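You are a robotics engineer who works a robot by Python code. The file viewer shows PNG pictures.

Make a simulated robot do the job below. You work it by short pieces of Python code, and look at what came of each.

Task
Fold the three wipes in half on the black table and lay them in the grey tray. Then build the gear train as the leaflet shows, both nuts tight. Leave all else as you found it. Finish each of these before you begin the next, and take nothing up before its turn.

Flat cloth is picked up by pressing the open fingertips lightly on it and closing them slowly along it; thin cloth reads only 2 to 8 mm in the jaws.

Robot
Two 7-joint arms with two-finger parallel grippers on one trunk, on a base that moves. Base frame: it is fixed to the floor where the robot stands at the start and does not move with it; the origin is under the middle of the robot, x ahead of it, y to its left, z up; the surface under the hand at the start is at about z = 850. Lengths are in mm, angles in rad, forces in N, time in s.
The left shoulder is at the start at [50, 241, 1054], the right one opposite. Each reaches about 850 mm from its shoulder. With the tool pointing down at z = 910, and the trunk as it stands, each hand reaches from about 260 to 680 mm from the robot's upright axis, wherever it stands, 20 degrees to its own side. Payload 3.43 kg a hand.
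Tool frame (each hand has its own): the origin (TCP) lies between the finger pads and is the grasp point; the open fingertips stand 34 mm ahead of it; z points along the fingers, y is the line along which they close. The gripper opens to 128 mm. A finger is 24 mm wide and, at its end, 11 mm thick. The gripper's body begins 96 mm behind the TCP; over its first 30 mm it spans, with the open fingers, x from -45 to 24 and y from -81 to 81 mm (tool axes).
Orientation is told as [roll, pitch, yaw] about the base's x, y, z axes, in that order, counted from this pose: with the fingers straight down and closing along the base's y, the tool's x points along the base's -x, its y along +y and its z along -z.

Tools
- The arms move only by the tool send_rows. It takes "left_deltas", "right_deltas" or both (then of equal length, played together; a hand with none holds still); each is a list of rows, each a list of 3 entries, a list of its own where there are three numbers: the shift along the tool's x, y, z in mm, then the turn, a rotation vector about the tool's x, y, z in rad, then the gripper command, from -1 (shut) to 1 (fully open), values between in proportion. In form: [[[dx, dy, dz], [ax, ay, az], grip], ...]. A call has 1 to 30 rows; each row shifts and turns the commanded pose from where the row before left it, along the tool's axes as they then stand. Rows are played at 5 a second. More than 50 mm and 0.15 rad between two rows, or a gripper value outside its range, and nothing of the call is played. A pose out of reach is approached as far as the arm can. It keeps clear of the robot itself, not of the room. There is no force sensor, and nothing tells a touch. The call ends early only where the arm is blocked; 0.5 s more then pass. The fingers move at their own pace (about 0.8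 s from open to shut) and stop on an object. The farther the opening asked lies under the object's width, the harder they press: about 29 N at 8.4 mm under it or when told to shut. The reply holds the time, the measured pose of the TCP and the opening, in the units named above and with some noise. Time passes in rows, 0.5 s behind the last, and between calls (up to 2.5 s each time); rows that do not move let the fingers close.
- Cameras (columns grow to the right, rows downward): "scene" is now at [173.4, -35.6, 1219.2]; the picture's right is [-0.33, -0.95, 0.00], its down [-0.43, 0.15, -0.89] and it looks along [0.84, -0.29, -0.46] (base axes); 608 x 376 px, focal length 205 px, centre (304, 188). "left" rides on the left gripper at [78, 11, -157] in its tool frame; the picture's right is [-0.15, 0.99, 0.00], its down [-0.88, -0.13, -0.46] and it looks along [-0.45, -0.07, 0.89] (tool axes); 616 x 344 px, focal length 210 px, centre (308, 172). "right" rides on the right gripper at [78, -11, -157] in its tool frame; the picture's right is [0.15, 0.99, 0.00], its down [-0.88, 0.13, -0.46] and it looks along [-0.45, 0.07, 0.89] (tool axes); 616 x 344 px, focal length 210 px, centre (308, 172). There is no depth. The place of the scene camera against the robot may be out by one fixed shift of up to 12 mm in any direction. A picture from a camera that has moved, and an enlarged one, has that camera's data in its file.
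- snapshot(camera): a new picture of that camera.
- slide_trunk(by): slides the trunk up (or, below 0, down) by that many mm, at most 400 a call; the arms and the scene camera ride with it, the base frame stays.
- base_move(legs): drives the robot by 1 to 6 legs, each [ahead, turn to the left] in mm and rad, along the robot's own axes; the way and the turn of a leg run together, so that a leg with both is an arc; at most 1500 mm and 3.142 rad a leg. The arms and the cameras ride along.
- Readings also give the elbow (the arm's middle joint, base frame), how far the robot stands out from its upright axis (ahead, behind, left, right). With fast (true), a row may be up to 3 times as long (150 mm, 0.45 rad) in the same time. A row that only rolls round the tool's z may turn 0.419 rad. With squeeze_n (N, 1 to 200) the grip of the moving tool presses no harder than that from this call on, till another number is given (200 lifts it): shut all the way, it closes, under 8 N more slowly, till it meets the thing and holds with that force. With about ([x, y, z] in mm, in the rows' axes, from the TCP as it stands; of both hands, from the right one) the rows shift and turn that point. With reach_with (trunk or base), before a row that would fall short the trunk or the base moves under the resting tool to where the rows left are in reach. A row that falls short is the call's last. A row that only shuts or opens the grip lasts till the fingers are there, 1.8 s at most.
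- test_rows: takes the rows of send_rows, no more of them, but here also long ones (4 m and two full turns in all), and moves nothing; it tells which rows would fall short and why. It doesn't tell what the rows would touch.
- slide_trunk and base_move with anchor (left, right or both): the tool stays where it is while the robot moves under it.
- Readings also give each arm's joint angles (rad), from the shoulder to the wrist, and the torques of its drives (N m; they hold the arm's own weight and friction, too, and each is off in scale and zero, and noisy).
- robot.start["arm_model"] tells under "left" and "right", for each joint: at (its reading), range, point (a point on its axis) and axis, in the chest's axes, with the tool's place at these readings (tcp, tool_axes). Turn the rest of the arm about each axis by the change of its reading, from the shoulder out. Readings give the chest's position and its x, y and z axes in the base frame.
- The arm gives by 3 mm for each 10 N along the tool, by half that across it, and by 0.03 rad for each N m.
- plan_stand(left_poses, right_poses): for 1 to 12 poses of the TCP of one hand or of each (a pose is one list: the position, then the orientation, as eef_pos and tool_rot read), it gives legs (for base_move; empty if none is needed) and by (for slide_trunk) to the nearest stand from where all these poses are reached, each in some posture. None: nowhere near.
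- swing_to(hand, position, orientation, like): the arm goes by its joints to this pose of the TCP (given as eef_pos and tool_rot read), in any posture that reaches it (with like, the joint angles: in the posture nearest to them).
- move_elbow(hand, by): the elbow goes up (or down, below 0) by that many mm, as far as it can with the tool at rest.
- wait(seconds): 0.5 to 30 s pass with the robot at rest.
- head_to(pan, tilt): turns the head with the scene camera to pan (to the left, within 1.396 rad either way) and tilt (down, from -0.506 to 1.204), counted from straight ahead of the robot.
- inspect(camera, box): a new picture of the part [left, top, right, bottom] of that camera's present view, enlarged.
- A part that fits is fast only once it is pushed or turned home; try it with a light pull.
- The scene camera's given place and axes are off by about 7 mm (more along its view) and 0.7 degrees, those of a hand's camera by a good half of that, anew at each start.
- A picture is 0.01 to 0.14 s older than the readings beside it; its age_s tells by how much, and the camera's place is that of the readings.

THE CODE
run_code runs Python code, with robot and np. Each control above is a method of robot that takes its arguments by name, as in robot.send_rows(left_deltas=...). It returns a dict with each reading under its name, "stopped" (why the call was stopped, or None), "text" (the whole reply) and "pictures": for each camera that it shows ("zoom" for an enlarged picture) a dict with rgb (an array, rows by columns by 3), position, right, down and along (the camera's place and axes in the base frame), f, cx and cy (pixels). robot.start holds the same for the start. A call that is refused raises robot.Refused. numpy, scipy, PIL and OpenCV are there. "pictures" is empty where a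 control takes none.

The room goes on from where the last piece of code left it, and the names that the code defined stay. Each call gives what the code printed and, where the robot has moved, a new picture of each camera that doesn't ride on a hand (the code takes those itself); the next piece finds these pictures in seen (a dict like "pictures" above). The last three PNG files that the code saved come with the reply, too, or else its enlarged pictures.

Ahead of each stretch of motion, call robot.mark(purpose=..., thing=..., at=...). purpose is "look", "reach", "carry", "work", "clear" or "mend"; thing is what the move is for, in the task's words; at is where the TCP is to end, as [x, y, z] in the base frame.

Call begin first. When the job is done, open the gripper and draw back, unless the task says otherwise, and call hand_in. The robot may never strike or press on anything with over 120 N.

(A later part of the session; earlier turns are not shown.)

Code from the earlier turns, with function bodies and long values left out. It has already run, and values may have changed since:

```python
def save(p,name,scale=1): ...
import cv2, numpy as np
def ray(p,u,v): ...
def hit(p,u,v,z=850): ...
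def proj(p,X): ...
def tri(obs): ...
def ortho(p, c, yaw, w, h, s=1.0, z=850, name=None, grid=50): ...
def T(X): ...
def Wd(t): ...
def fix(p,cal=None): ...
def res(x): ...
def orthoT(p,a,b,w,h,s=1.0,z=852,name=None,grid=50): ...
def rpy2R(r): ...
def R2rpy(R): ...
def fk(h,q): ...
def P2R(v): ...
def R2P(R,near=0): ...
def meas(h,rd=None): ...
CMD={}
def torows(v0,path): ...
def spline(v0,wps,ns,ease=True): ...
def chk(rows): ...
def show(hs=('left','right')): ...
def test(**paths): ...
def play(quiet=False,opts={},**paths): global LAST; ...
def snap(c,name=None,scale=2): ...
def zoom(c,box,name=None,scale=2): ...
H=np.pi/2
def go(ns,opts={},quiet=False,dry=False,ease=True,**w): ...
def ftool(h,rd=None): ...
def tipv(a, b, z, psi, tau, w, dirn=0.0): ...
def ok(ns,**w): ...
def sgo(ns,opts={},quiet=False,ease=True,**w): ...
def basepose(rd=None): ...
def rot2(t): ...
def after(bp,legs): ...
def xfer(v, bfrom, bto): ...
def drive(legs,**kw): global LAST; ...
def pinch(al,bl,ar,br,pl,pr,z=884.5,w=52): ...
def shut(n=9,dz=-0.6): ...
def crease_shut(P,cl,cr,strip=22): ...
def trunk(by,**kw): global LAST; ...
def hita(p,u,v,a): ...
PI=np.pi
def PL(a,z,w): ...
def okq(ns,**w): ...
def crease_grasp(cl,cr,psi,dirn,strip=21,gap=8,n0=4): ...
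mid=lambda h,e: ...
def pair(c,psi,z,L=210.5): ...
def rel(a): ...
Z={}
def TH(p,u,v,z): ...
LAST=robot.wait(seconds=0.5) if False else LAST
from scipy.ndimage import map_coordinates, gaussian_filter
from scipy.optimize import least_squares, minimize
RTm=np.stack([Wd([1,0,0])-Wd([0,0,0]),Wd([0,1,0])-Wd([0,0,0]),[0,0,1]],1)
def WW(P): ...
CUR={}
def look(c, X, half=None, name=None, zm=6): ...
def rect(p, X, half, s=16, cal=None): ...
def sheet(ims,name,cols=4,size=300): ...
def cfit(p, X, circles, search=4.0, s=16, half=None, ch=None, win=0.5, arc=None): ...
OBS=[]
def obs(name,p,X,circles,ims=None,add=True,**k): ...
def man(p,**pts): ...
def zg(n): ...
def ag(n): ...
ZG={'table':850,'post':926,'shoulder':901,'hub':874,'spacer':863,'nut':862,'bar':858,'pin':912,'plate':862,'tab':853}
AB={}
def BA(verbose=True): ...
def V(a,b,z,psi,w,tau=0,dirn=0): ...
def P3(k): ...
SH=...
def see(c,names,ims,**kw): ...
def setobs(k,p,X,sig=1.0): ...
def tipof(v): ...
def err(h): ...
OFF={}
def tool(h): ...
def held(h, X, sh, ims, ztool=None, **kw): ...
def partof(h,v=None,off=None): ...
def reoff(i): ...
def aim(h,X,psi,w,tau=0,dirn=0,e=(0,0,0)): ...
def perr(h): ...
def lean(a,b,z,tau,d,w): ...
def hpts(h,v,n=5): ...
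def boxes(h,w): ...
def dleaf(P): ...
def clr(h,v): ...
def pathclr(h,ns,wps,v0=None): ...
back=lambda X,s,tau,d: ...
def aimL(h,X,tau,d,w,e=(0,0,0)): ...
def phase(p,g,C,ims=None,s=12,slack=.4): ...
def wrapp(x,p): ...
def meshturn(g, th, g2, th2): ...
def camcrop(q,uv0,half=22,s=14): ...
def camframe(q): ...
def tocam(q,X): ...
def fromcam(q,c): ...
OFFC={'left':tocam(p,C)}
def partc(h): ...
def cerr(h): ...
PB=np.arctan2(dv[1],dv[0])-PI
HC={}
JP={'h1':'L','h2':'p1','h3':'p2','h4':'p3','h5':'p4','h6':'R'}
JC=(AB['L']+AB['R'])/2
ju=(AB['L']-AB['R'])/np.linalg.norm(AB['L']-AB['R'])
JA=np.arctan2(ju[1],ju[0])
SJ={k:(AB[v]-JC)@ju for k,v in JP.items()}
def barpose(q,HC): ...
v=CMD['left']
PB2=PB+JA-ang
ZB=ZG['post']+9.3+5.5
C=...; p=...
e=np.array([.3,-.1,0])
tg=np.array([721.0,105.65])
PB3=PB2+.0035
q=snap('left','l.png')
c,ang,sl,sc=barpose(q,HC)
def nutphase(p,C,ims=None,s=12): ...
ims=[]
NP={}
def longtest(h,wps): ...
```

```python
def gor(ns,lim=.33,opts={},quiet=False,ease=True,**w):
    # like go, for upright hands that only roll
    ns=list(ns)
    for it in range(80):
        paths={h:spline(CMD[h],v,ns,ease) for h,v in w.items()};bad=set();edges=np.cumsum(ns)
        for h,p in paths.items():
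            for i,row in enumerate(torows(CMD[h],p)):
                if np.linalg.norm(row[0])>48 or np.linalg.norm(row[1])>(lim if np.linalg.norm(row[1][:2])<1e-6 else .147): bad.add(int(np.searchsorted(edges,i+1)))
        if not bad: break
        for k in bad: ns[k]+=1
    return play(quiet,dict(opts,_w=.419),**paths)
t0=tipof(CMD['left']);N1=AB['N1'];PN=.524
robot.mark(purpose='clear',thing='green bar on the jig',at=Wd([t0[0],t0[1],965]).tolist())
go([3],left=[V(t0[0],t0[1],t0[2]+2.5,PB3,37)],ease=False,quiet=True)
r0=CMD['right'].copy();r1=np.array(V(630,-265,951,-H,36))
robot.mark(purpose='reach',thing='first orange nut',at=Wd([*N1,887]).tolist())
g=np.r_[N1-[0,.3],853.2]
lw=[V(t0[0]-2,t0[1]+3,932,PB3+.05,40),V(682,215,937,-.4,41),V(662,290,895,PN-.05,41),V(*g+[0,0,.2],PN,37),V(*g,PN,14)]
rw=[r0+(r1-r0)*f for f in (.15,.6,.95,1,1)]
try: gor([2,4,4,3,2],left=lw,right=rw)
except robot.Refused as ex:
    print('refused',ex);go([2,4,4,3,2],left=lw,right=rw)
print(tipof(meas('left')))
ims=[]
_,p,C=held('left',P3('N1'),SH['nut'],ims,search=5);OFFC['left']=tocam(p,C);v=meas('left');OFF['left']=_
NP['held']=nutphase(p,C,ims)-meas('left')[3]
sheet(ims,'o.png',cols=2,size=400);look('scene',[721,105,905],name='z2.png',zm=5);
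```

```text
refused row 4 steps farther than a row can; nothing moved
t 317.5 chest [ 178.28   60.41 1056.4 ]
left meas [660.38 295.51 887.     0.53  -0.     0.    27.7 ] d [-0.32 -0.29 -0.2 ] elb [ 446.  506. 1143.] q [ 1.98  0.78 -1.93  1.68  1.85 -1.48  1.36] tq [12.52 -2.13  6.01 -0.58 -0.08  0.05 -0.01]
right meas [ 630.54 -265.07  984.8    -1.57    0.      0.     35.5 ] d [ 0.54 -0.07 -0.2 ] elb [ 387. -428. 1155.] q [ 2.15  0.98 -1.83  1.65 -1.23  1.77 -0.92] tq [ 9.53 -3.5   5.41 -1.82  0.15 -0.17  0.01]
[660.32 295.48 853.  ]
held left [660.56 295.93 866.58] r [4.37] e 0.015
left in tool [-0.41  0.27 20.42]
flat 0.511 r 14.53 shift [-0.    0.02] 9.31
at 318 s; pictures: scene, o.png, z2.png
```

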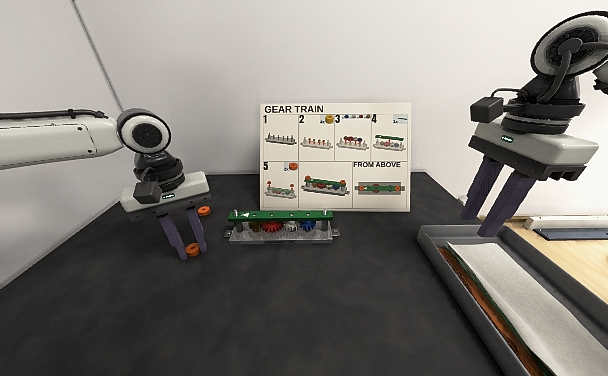

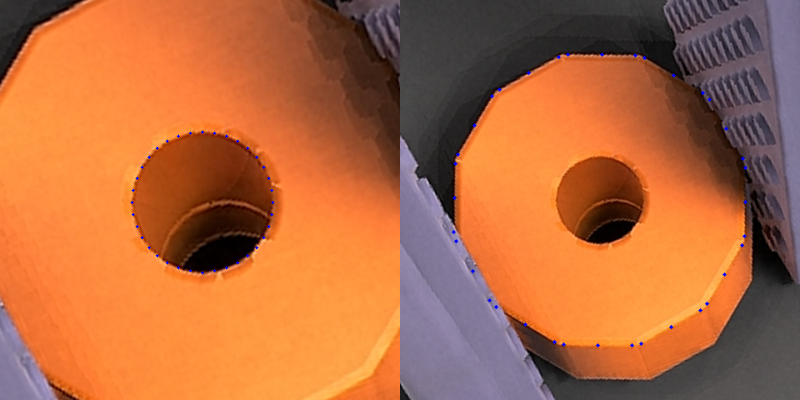

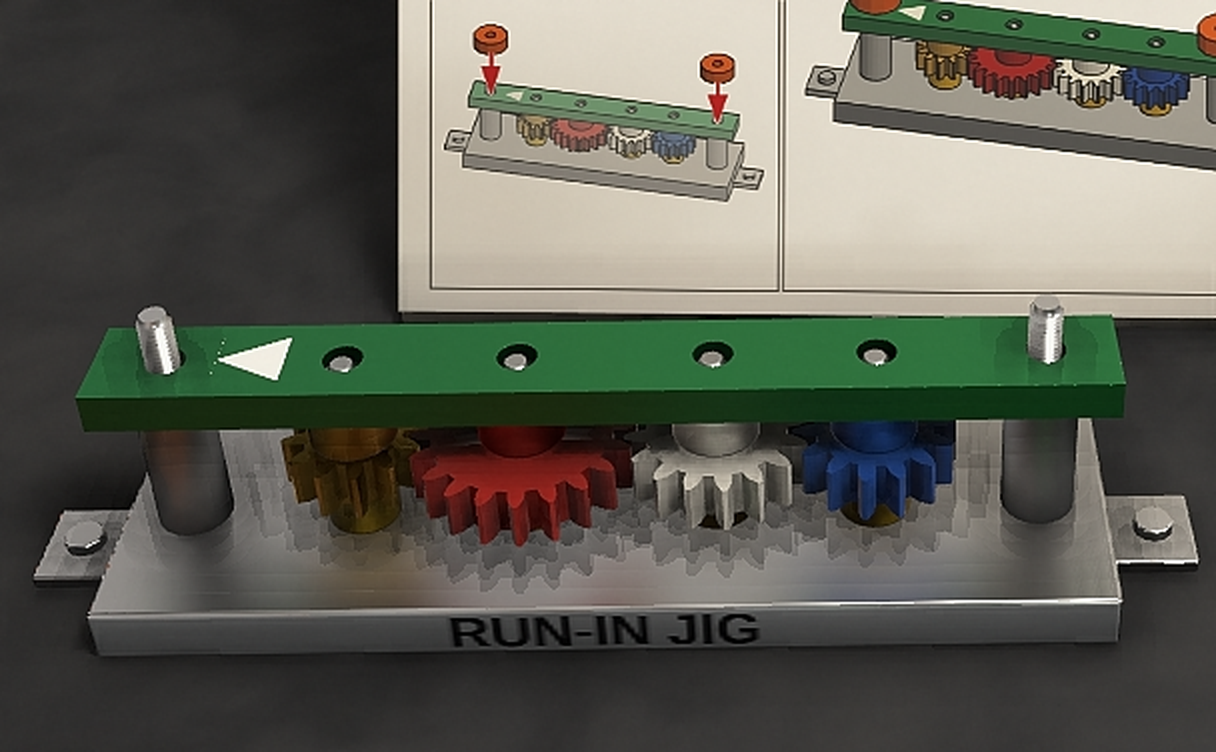

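```python
P0=2.1;NH=ZG['nut']-ZG['table'];ZN=ZG['post']+NH+4.5;print(NH,ZN)
robot.mark(purpose='carry',thing='first orange nut onto the left post',at=Wd([*AB['L'],965]).tolist())
sgo([4,4,4],left=[aim('left',[670,284,922],1.02,14),aim('left',[708,225,950],1.6,14),aim('left',[*AB['L'],ZN],P0,14)])
X=partc('left');print('part',X,'post',AB['L'],cerr('left'))
ims=[]
held('left',X,SH['nut'],ims,ztool=OFF['left'][2],search=2)
see('left',['p1','p2'],ims,search=1.5,half=7)
sheet(ims,'o.png',cols=3);look('left',P3('L_top'),name='z1.png',zm=4);look('scene',P3('L_top'),name='z2.png');
```

```text
15.400739515180021 944.5564796221031
t 320.6 chest [ 178.35   60.33 1056.6 ]
left meas [719.89 208.27 964.8    2.1    0.     0.    27.7 ] d [-0.29 -0.07 -0.18] elb [ 488.  397. 1199.] q [ 2.1   0.38 -2.01  1.23  2.11 -1.55  2.84] tq [14.98 -0.69  4.84 -1.48 -0.02  0.17 -0.01]
part [718.32 208.86 944.25] post [719.73 208.55] [-1.42  0.31 -0.3 ]
held left [718.32 208.89 944.25] r [4.38] e 0.014
left in tool [-1.16  1.02 20.42]
p1 left [719.66 166.58 909.43] r [2.52] e 0.031
p2 left [720.13 125.8  909.43] r [2.5] e 0.019
at 321 s; pictures: scene, o.png, z1.png, z2.png
```

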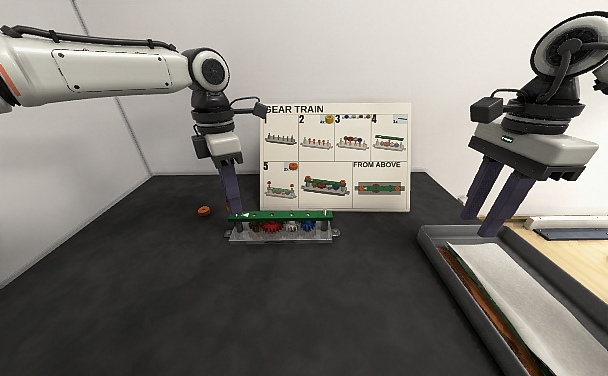

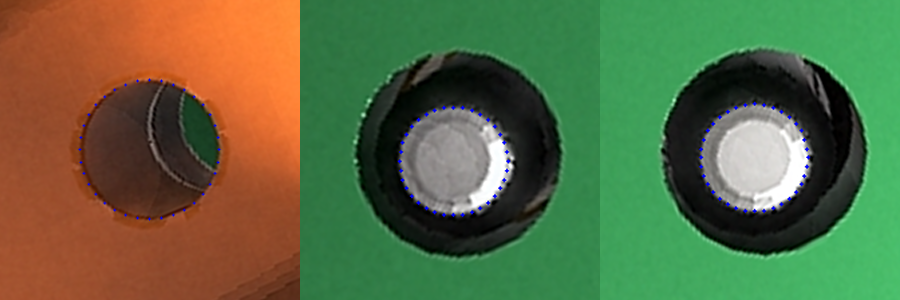

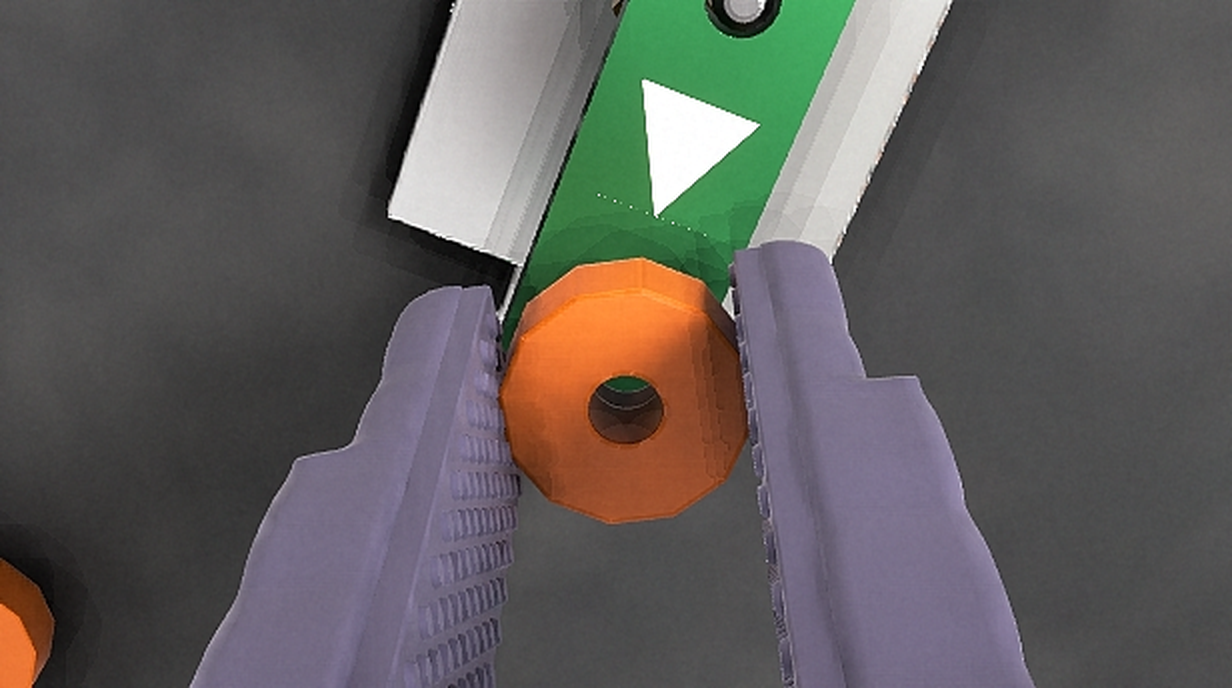

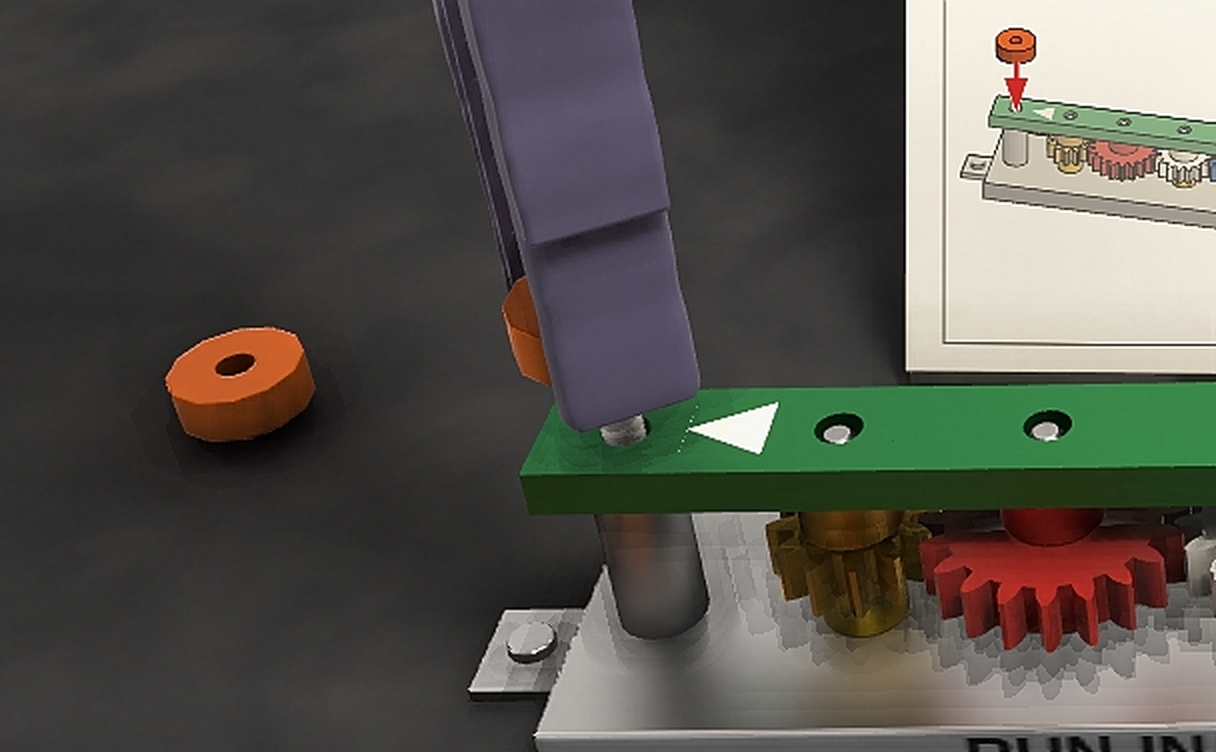

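```python
OBS[:]=[(o[0],o[1],o[2],1.0) if (zg(o[0]) in('pin','post') and len(o)==3) else o for o in OBS]
e=np.array([-1.2,.3,0]);tg=np.array([719.25,208.35])
go([2,3],left=[aim('left',[*tg,941],P0,14,e=e),aim('left',[*tg,934],P0,14,e=e)])
X=partc('left');print('part',X,cerr('left'))
ims=[];held('left',X,SH['nut'],ims,ztool=OFF['left'][2],search=2)
look('left',X,name='z1.png',zm=6);look('scene',P3('L_top'),name='z2.png');
```

```text
t 321.7 chest [ 178.28   60.41 1056.6 ]
left meas [720.66 208.04 954.6    2.1    0.     0.    27.7 ] d [-0.23  0.21  0.18] elb [ 489.  399. 1195.] q [ 2.09  0.38 -2.01  1.25  2.1  -1.53  2.85] tq [14.63  0.03  5.03 -1.55 -0.1   0.14 -0.03]
part [718.98 208.61 934.18] [-1.47  0.56  0.18]
held left [718.98 208.62 934.18] r [4.38] e 0.015
left in tool [-1.28  1.13 20.42]
at 322 s; pictures: scene, z1.png, z2.png
```

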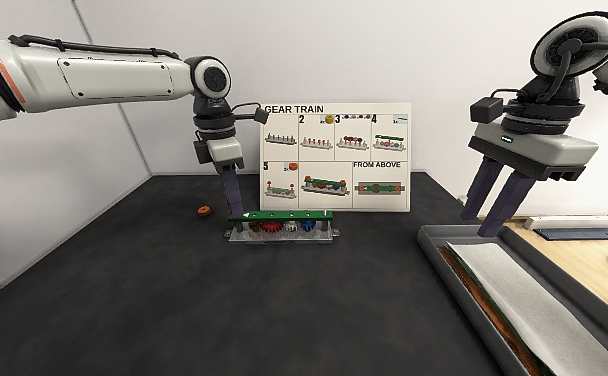

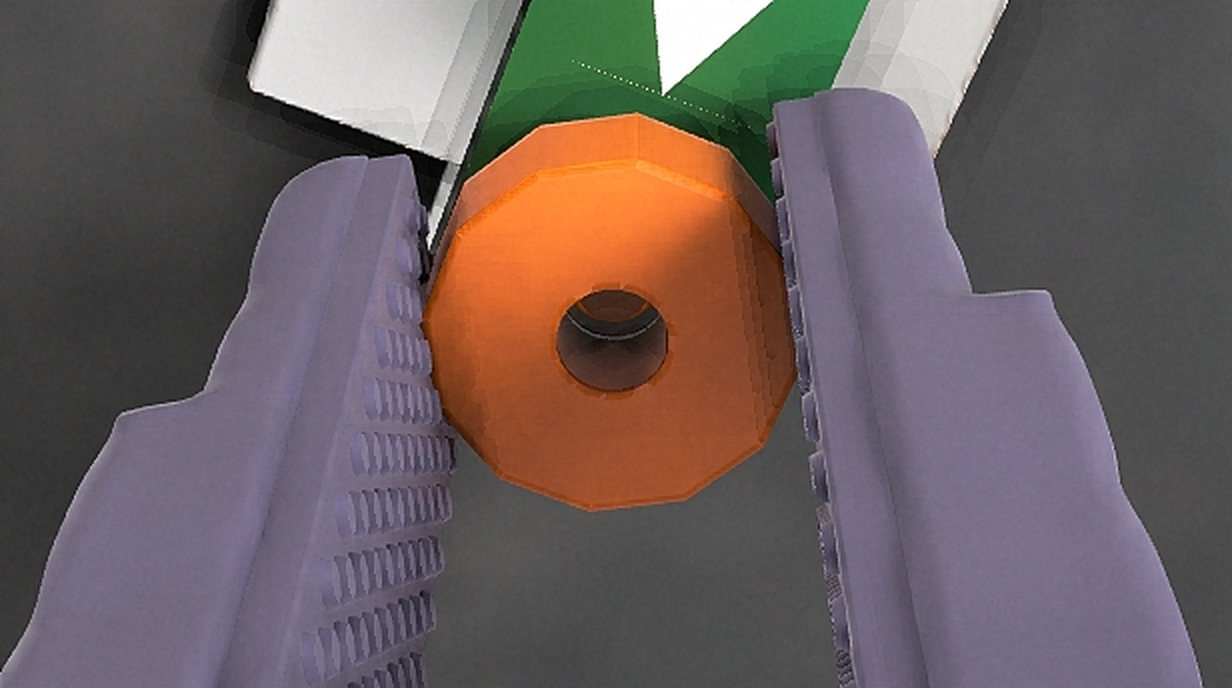

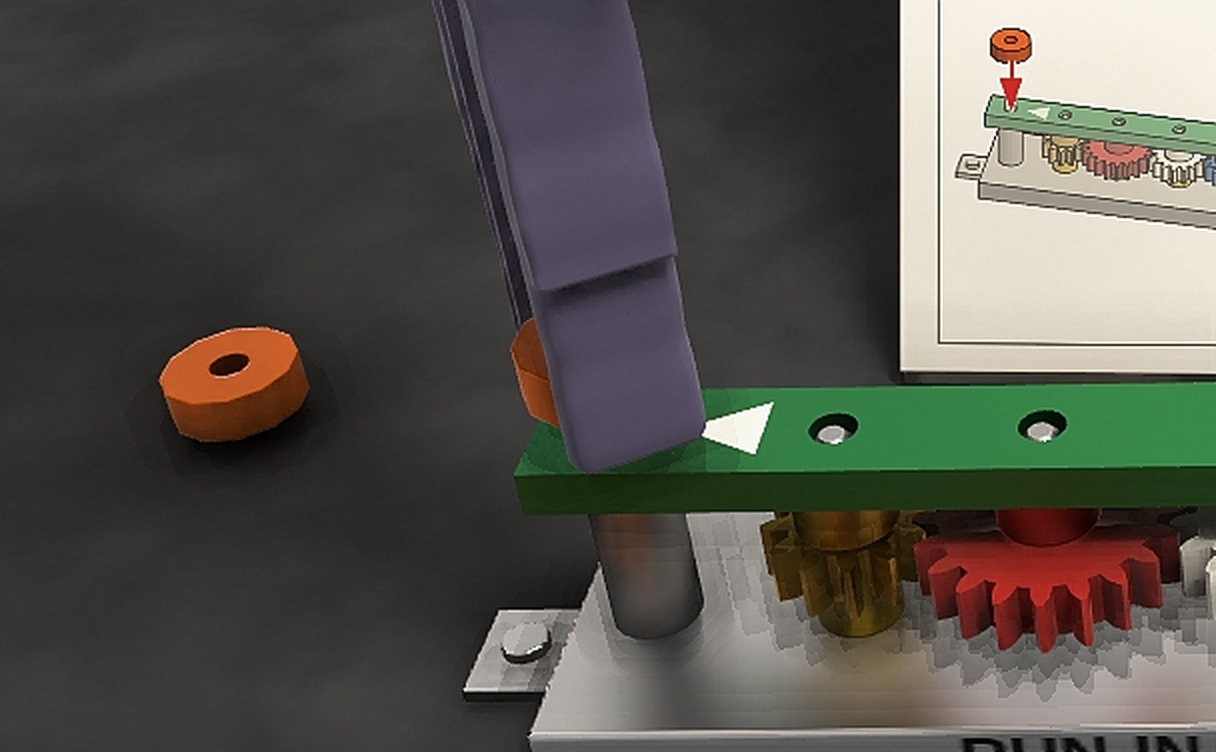

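```python
go([3],left=[aim('left',[*tg,927],P0,14,e=e)])
X=partc('left');print('part',X,cerr('left'))
ims=[];held('left',X,SH['nut'],ims,ztool=OFF['left'][2],search=2)
look('left',X,name='z1.png',zm=6);
```

```text
t 322.5 chest [ 177.85   60.27 1056.8 ]
left meas [720.73 207.54 951.9    2.1    0.     0.    27.7 ] d [-0.17 -0.29  4.48] elb [ 490.  400. 1193.] q [ 2.08  0.38 -2.01  1.25  2.09 -1.52  2.85] tq [10.62 -1.64  3.2  -0.85 -0.16  0.27  0.05]
part [719.11 208.14 931.43] [-1.34  0.09  4.43]
held left [719.1  208.14 931.43] r [4.38] e 0.023
left in tool [-1.27  1.12 20.42]
at 323 s; pictures: scene, z1.png
```

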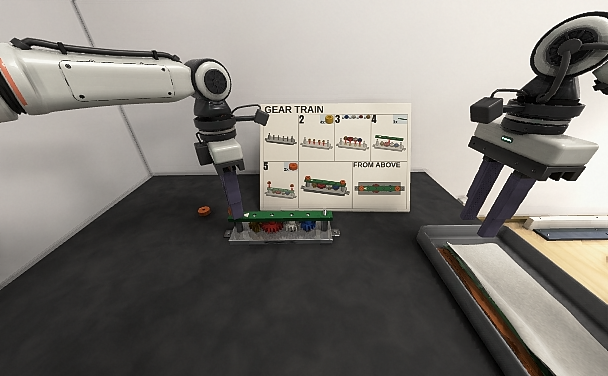

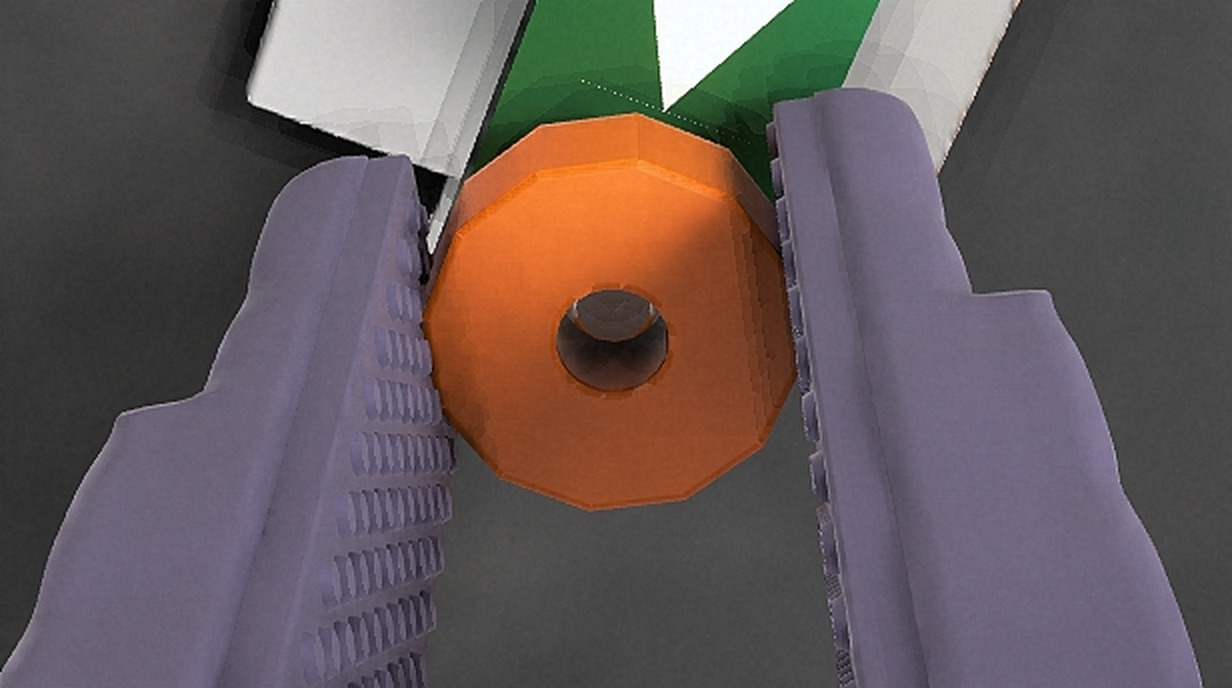

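```python
def roll(h,steps,widths,opts={}):
    global LAST
    if np.isscalar(widths): widths=[widths]*len(steps)
    rows=[[[0,0,0],[0,0,float(s)],float(w/64-1)] for s,w in zip(steps,widths)]
    LAST=robot.send_rows(**{h+'_deltas':rows},**opts)
    CMD[h]=np.array(CMD[h],float);CMD[h][3]-=sum(steps);CMD[h][6]=widths[-1]
    print('t',LAST['time_s'],LAST['stopped']);show([h]);print('psi lag',round(meas(h)[3]-CMD[h][3],3))
def stroke(tot,mx=.41):
    n=int(np.ceil(abs(tot)/mx+.8));w=np.ones(n);w[0]=.6;w[-1]=.6
    return list(w/w.sum()*tot)
ST=11*PI/6;print(np.round(stroke(ST),3))
robot.mark(purpose='work',thing='screw the left nut down',at=Wd([*AB['L'],948]).tolist())
roll('left',stroke(ST),14)
X=partc('left');print('part',X,cerr('left'))
ims=[];held('left',X,SH['nut'],ims,ztool=OFF['left'][2],search=3);print(nutphase(look('left',X),X,ims)-meas('left')[3]-NP['held'])
look('left',X,name='z1.png',zm=6);look('scene',P3('L_top'),name='z2.png');
```

```text
[0.24 0.41 0.41 0.41 0.41 0.41 0.41 0.41 0.41 0.41 0.41 0.41 0.41 0.41
 0.24]
t 325.9 None
left meas [721.23 208.17 950.8   -3.65  -0.01  -0.    27.7 ] d [0.34 0.34 3.38] elb [ 510.  415. 1126.] q [ 1.81  0.44 -1.54  1.26  1.74 -1.76 -2.81] tq [11.93 -1.18  4.25  1.59  0.3  -0.15  0.01]
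psi lag 0.005
part [719.34 208.18 930.42] [-1.06  0.38  3.42]
held left [719.33 208.14 930.42] r [4.36] e 0.027
left in tool [-1.79  0.87 20.42]
flat 0.005 r 14.49 shift [0.02 0.01] 7.6
3.673894584197416
at 326 s; pictures: scene, z1.png, z2.png
```

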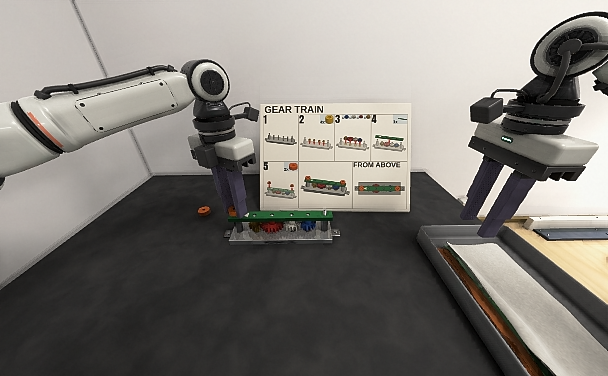

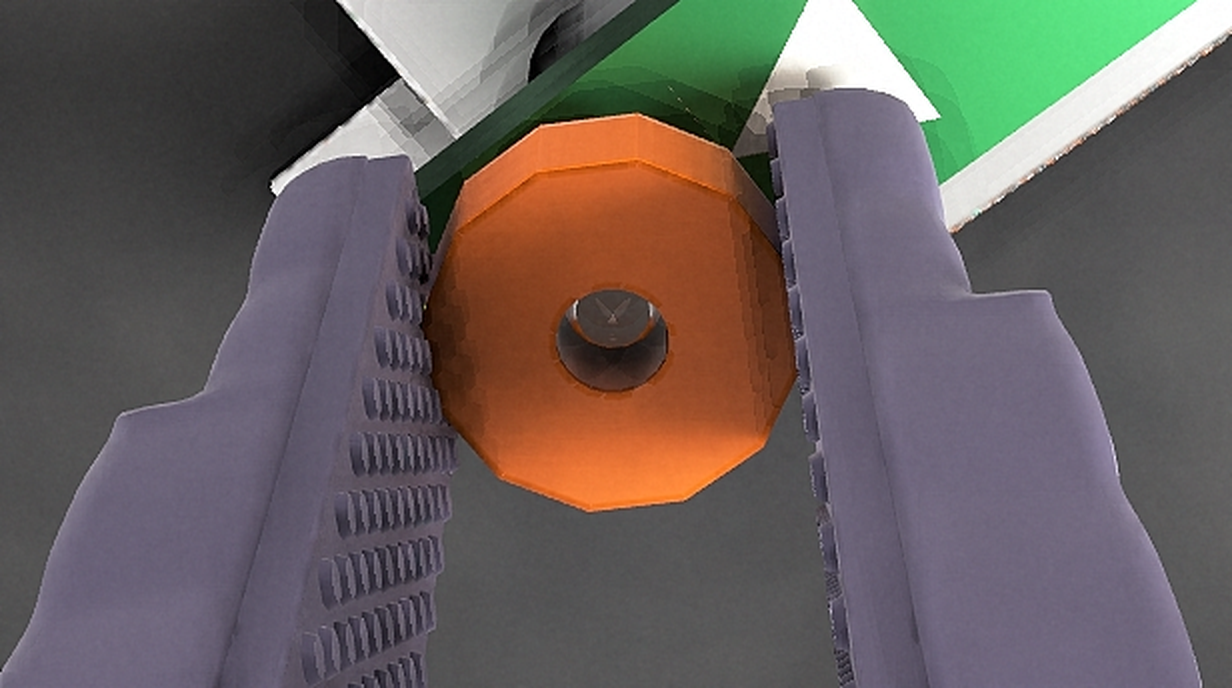

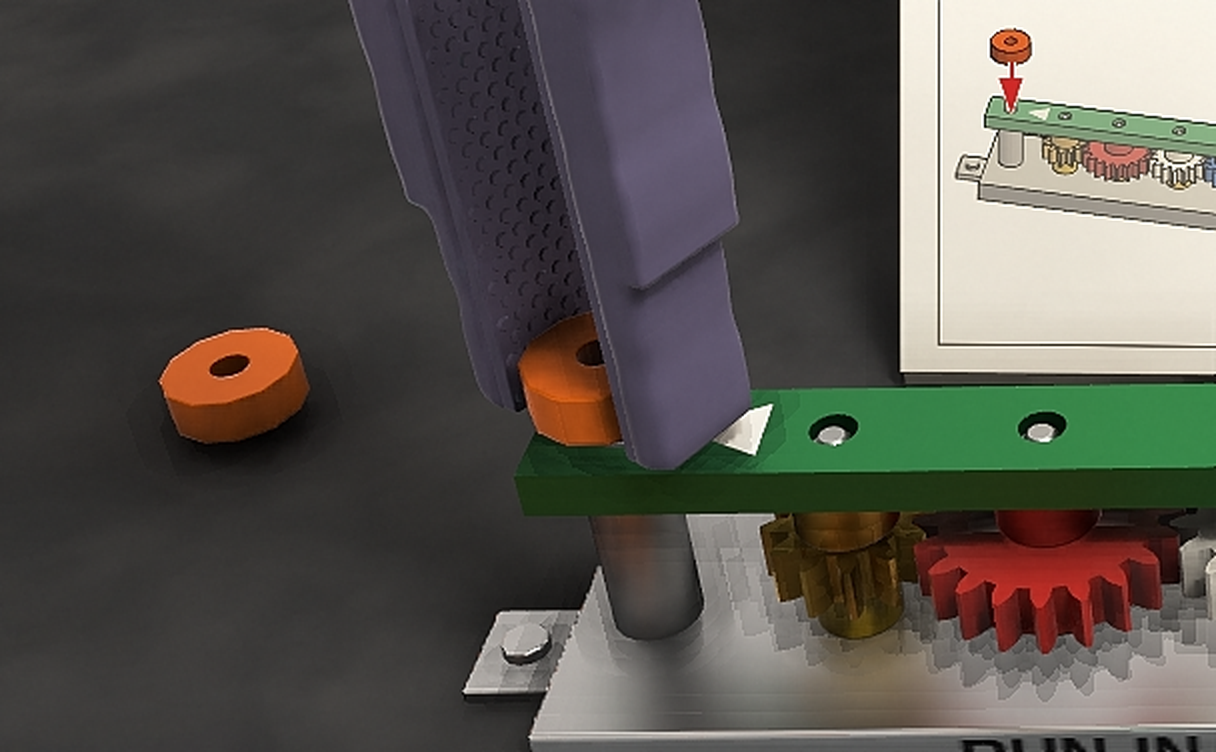

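```python
def back_spin(h,tot,shift=None,w=36):
    global LAST
    v=np.array(CMD[h],float);rows=[[[0,0,0],[0,0,0],w/64-1]]
    if shift is not None:
        d=P2R(v).T@(RTm@np.array(shift,float));rows.append([d.tolist(),[0,0,-.14],w/64-1]);v[:3]+=shift;v[3]+=.14;tot-=.14
        n=int(np.ceil(tot/.415+.4));ww=np.ones(n);ww[-1]=.6;st=ww/ww.sum()*tot
    else: st=stroke(tot)
    rows+=[[[0,0,0],[0,0,-float(s)],w/64-1] for s in st];v[3]+=tot;v[6]=w
    LAST=robot.send_rows(**{h+'_deltas':rows});CMD[h]=v;assert not LAST['stopped'],LAST['text']
def nutstate(post,name=None):
    # height of the nut's top from where its hole shows against the post's axis
    X=np.r_[post,NZ[0]];p=look('left',X,name=name);C,R,im,e_=cfit(p,X,SH['nut'],search=3)
    o=T(fix(p)['position']);d=C-o;t=(np.asarray(post)-o[:2])@d[:2]/(d[:2]@d[:2]);Y=o+t*d
    ph=nutphase(p,C);print('nut top z',Y[2].round(2),'side off',(Y[:2]-post).round(2),'r',R.round(2),'flat vs tool',round(wrapp(ph-meas('left')[3],PI/6),3));NZ[0]=Y[2];return Y[2],ph
NZ=[930.4];PL=np.array([719.3,208.2]);nutstate(PL)
back_spin('left',ST,[-.75,.6,0]);show(['left']);nutstate(PL)
roll('left',[0]+stroke(ST),14);nutstate(PL,'z1.png')
```

```text
flat 0.522 r 14.5 shift [0.03 0.04] 7.73
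nut top z 930.28 side off [-0.01 -0.02] r [4.36] flat vs tool -0.013
left meas [720.24 207.91 947.8    2.1    0.     0.01  35.7 ] d [ 0.09 -0.52  0.38] elb [ 490.  400. 1193.] q [ 2.08  0.38 -2.02  1.26  2.1  -1.51  2.85] tq [15.05 -0.99  5.12 -2.14 -0.07 -0.01 -0.03]
flat 0.004 r 14.54 shift [ 0.02 -0.06] 6.93
nut top z 930.54 side off [-0.07 -0.03] r [4.37] flat vs tool -0.005
t 334.0 None
left meas [720.6  208.4  946.6   -3.66   0.    -0.    27.9 ] d [ 0.45 -0.04 -0.82] elb [ 510.  416. 1125.] q [ 1.81  0.45 -1.55  1.27  1.74 -1.75 -2.81] tq [15.79 -1.28  6.54  0.38  0.27 -0.43 -0.07]
psi lag -0.002
flat 0.016 r 14.37 shift [-0.   -0.03] 7.2
nut top z 928.88 side off [-0.03 -0.04] r [4.33] flat vs tool 0.012
at 334 s; pictures: scene, z1.png
```

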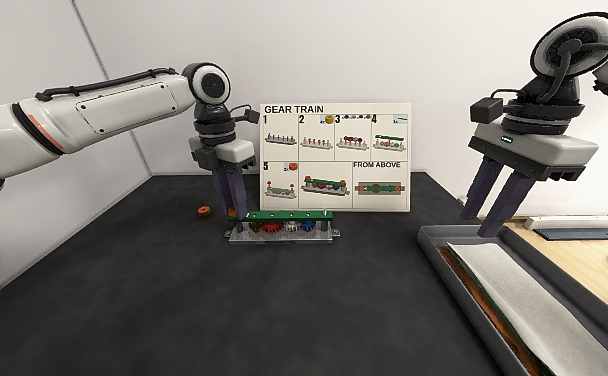

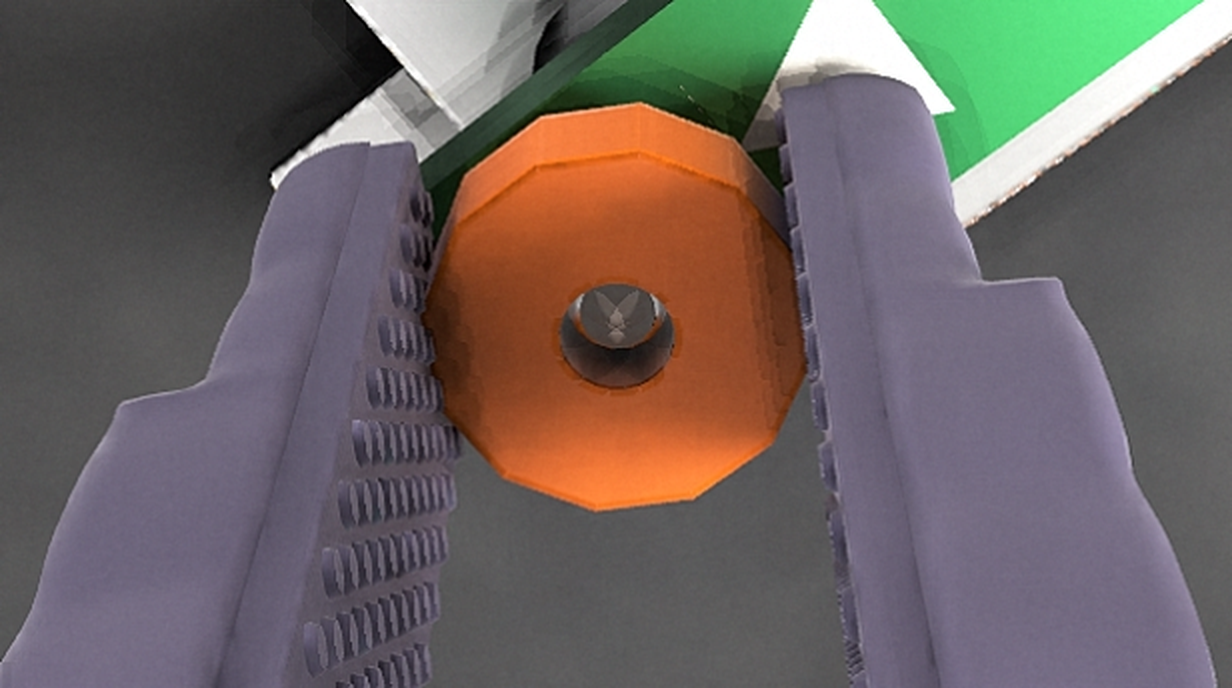

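```python
back_spin('left',ST);roll('left',[0]+stroke(ST),14);nutstate(PL)
back_spin('left',ST);st=[.25]+[.41]*11+[.33,.27,.22];st+=[ST-sum(st)];print(st[-1]);roll('left',[0]+st,14);nutstate(PL,'z1.png')
look('scene',P3('L_top'),name='z2.png');
```

```text
t 342.8 None
left meas [720.32 208.54 946.5   -3.66  -0.    -0.    28.6 ] d [ 0.17  0.11 -0.92] elb [ 509.  415. 1126.] q [ 1.81  0.45 -1.55  1.27  1.75 -1.75 -2.82] tq [18.05 -0.31  7.17  0.04 -0.3   0.07  0.05]
psi lag -0.001
flat 0.007 r 14.43 shift [0.05 0.04] 7.24
nut top z 927.94 side off [0.02 0.03] r [4.34] flat vs tool 0.002
0.179586531581287
t 351.9 None
left meas [720.39 208.47 945.9   -3.66   0.    -0.    29.  ] d [ 0.24  0.04 -1.52] elb [ 510.  416. 1123.] q [ 1.8   0.45 -1.54  1.27  1.73 -1.76 -2.81] tq [16.1  -1.82  7.18  0.94  0.46  0.09 -0.09]
psi lag -0.001
flat 0.007 r 14.42 shift [ 0.01 -0.03] 7.23
nut top z 926.66 side off [-0.02 -0.03] r [4.33] flat vs tool 0.002
at 352 s; pictures: scene, z1.png, z2.png
```

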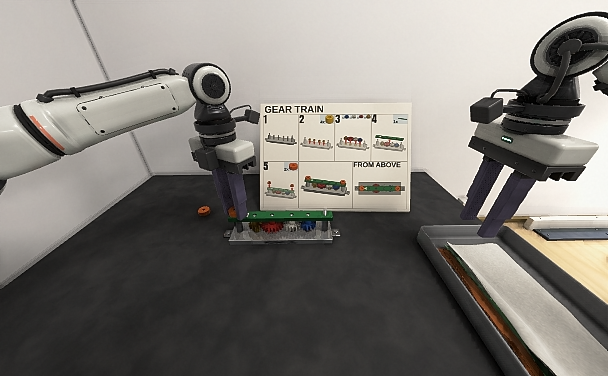

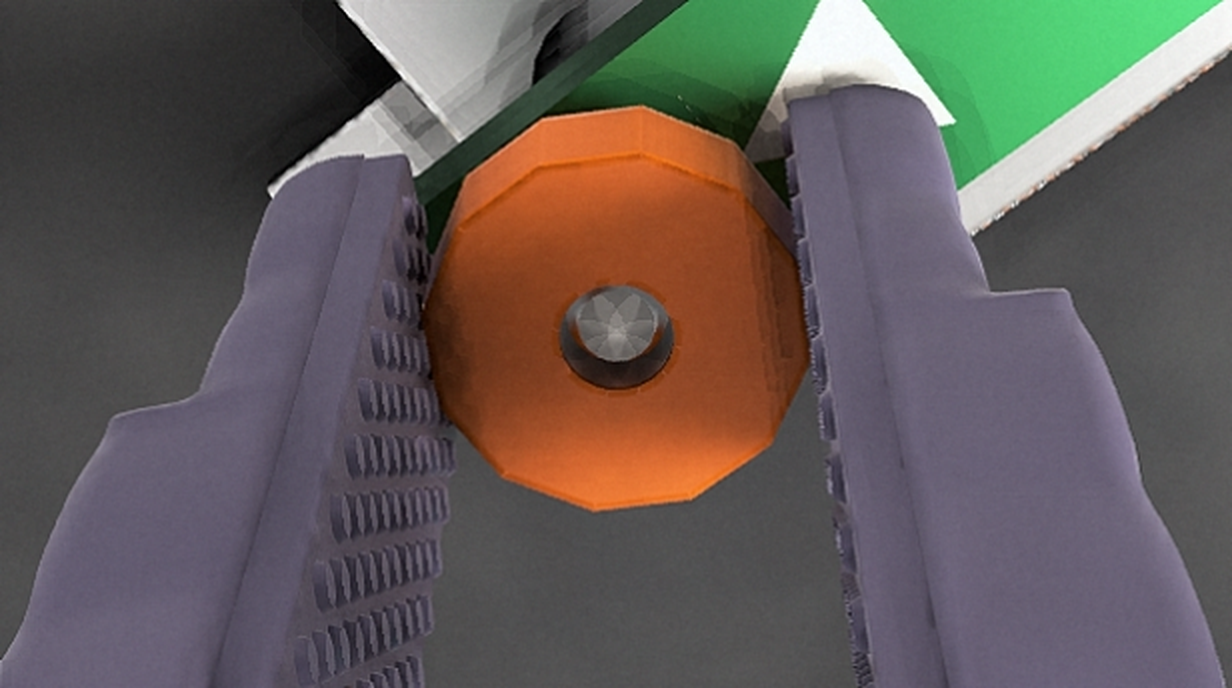

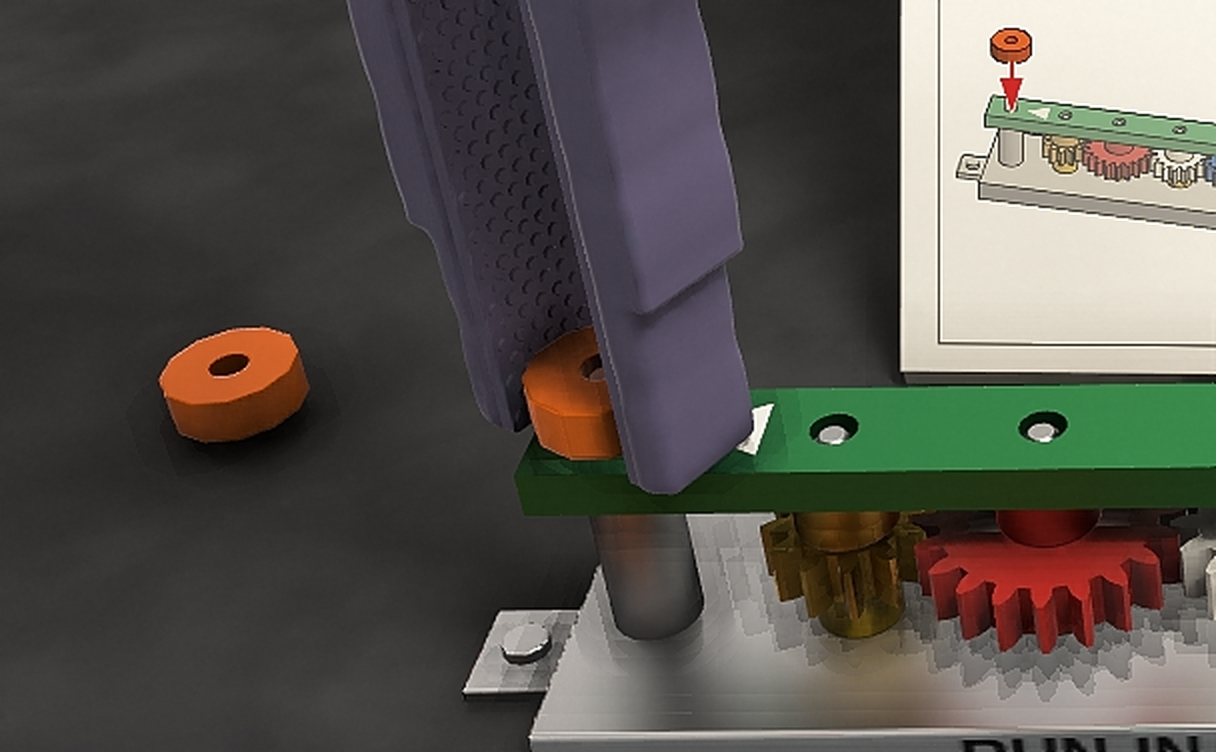

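```python
back_spin('left',ST)
def tq7(): return LAST['left_torques'][6] if 'left_torques' in LAST else None
print([k for k in LAST if k.startswith('left')])
roll('left',[0,.2,.3,.3,.3,.25,.2],0);nutstate(PL)
```

```text
['left_eef_pos', 'left_tool_rot', 'left_gripper_width', 'left_joint angles', 'left_joint torques', 'left_elbow', "left joints allow a turn about the tool's z of"]
t 358.3 None
left meas [719.32 208.13 947.4    0.55   0.     0.    28.8 ] d [-0.82 -0.3  -0.02] elb [ 499.  411. 1165.] q [ 1.97  0.43 -1.82  1.26  1.94 -1.61  1.35] tq [14.66 -0.8   5.95 -1.88 -0.44  0.49 -0.09]
psi lag -0.004
flat 0.014 r 14.51 shift [-0.01 -0.01] 7.57
nut top z 926.53 side off [-0.12  0.31] r [4.36] flat vs tool -0.009
at 358 s; pictures: scene, 760_zoom.png
```

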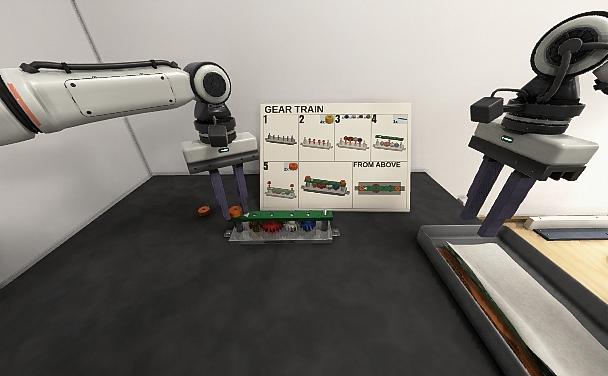

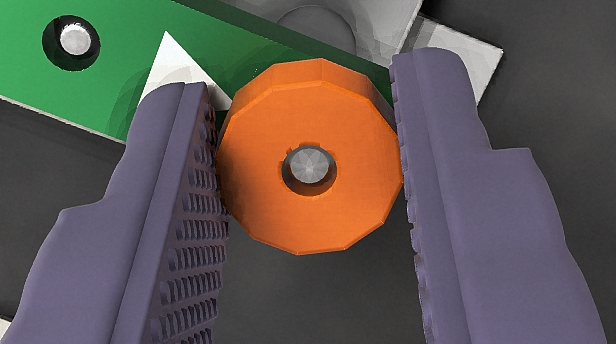

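```python
roll('left',[.2,.25,.2,.13],0);nutstate(PL,'z1.png')
```

```text
t 359.5 None
left meas [719.26 208.77 947.3   -0.22   0.     0.    28.8 ] d [-0.88  0.34 -0.12] elb [ 502.  412. 1157.] q [ 1.94  0.43 -1.77  1.26  1.9  -1.64  0.59] tq [14.91 -1.84  6.13 -1.25 -0.23  0.82 -0.31]
psi lag 0.008
flat 0.293 r 14.49 shift [-0.01 -0.03] 7.22
nut top z 925.78 side off [0.17 0.42] r [4.37] flat vs tool -0.009
at 359 s; pictures: scene, z1.png
```

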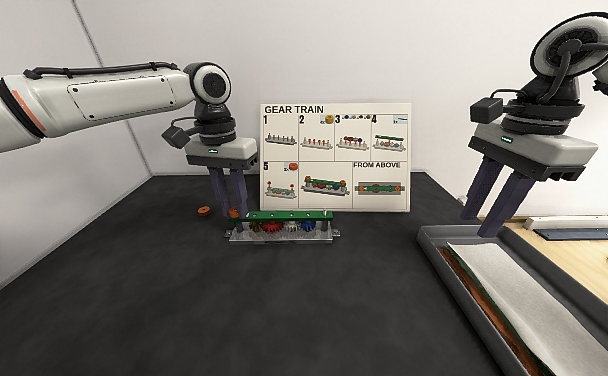

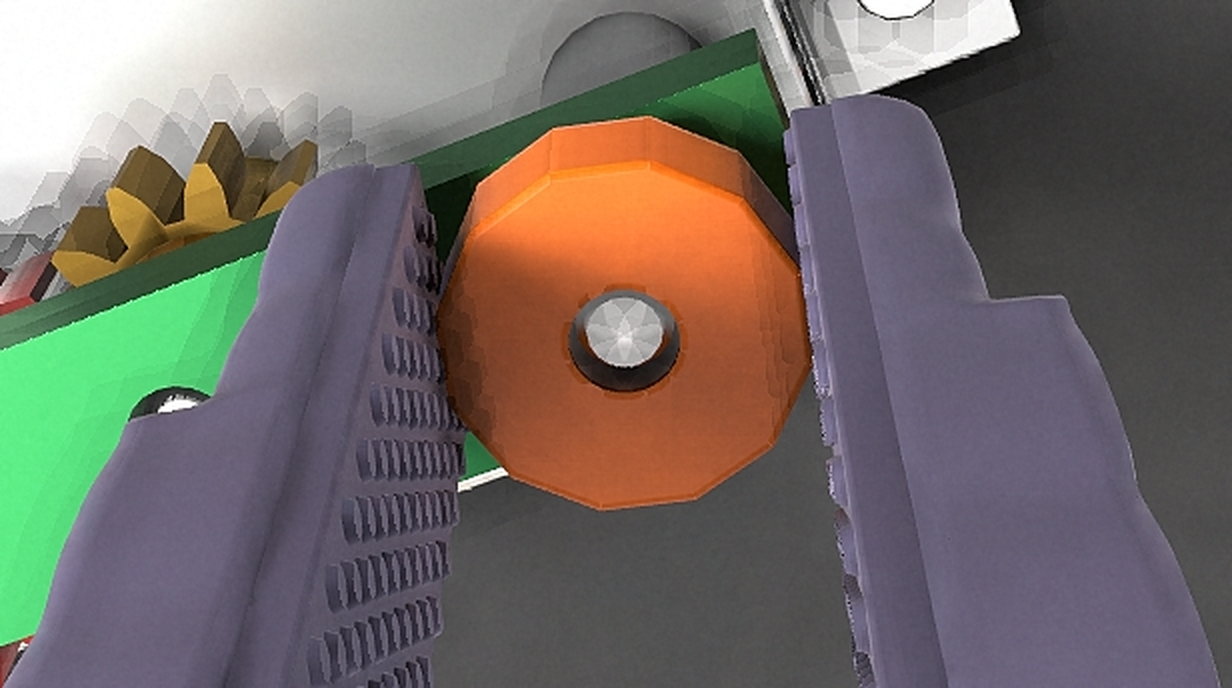

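```python
roll('left',[.1,.1],0);nutstate(PL,'z1.png')
```

```text
t 360.2 None
left meas [720.18 208.54 947.3   -0.42   0.01   0.    29.  ] d [ 0.03  0.11 -0.12] elb [ 503.  412. 1154.] q [ 1.92  0.43 -1.74  1.26  1.88 -1.66  0.39] tq [14.7  -2.26  6.25 -0.45  0.05  0.44 -0.36]
psi lag 0.006
flat 0.15 r 14.6 shift [ 0.16 -0.28] 6.94
nut top z 925.33 side off [0.38 0.58] r [4.66] flat vs tool 0.05
at 360 s; pictures: scene, z1.png
```

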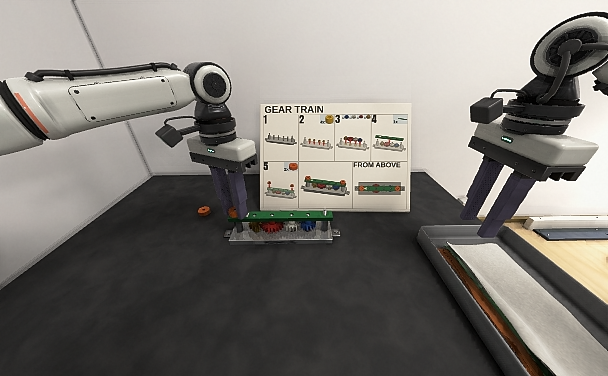

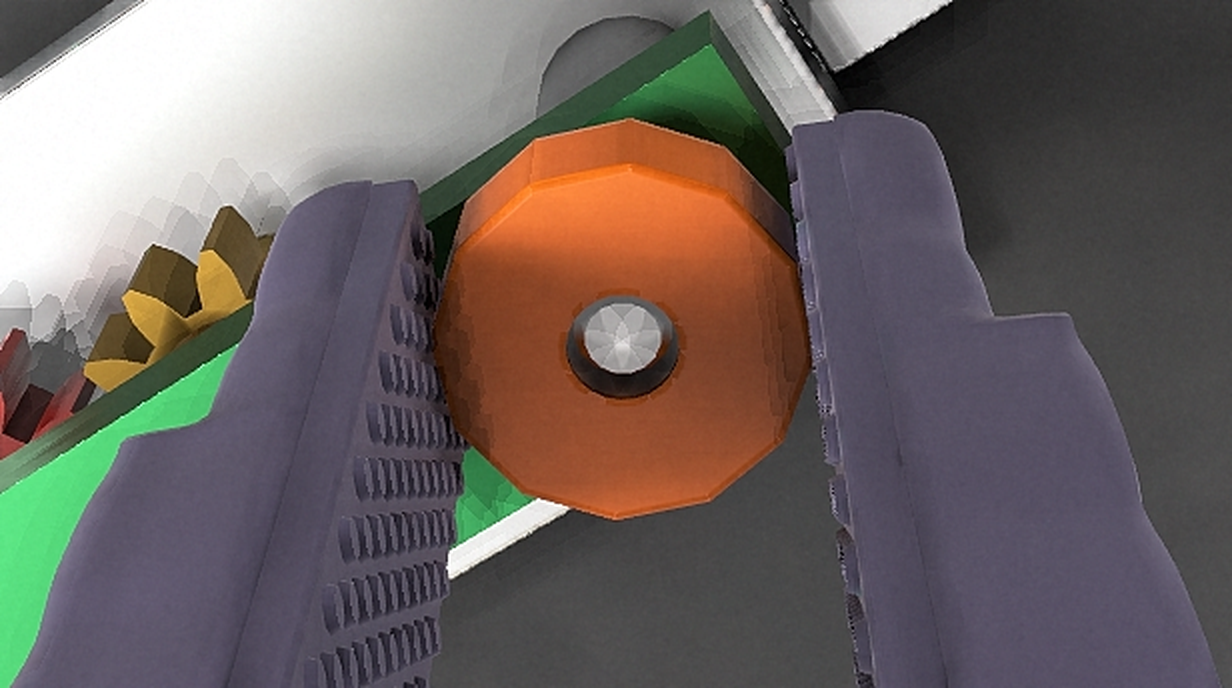

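```python
roll('left',[.1,.1,.1],0);nutstate(PL,'z1.png')
```

```text
t 361.2 None
left meas [720.32 208.4  947.3   -0.72   0.     0.    27.9 ] d [ 0.17 -0.03 -0.12] elb [ 503.  413. 1152.] q [ 1.92  0.44 -1.73  1.27  1.87 -1.66  0.1 ] tq [14.51 -2.08  6.02  0.42  0.39 -0.22 -0.43]
psi lag 0.011
flat 0.135 r 14.36 shift [ 0.11 -0.02] 6.07
nut top z 926.05 side off [0.29 0.24] r [4.27] flat vs tool -0.193
at 361 s; pictures: scene, z1.png
```

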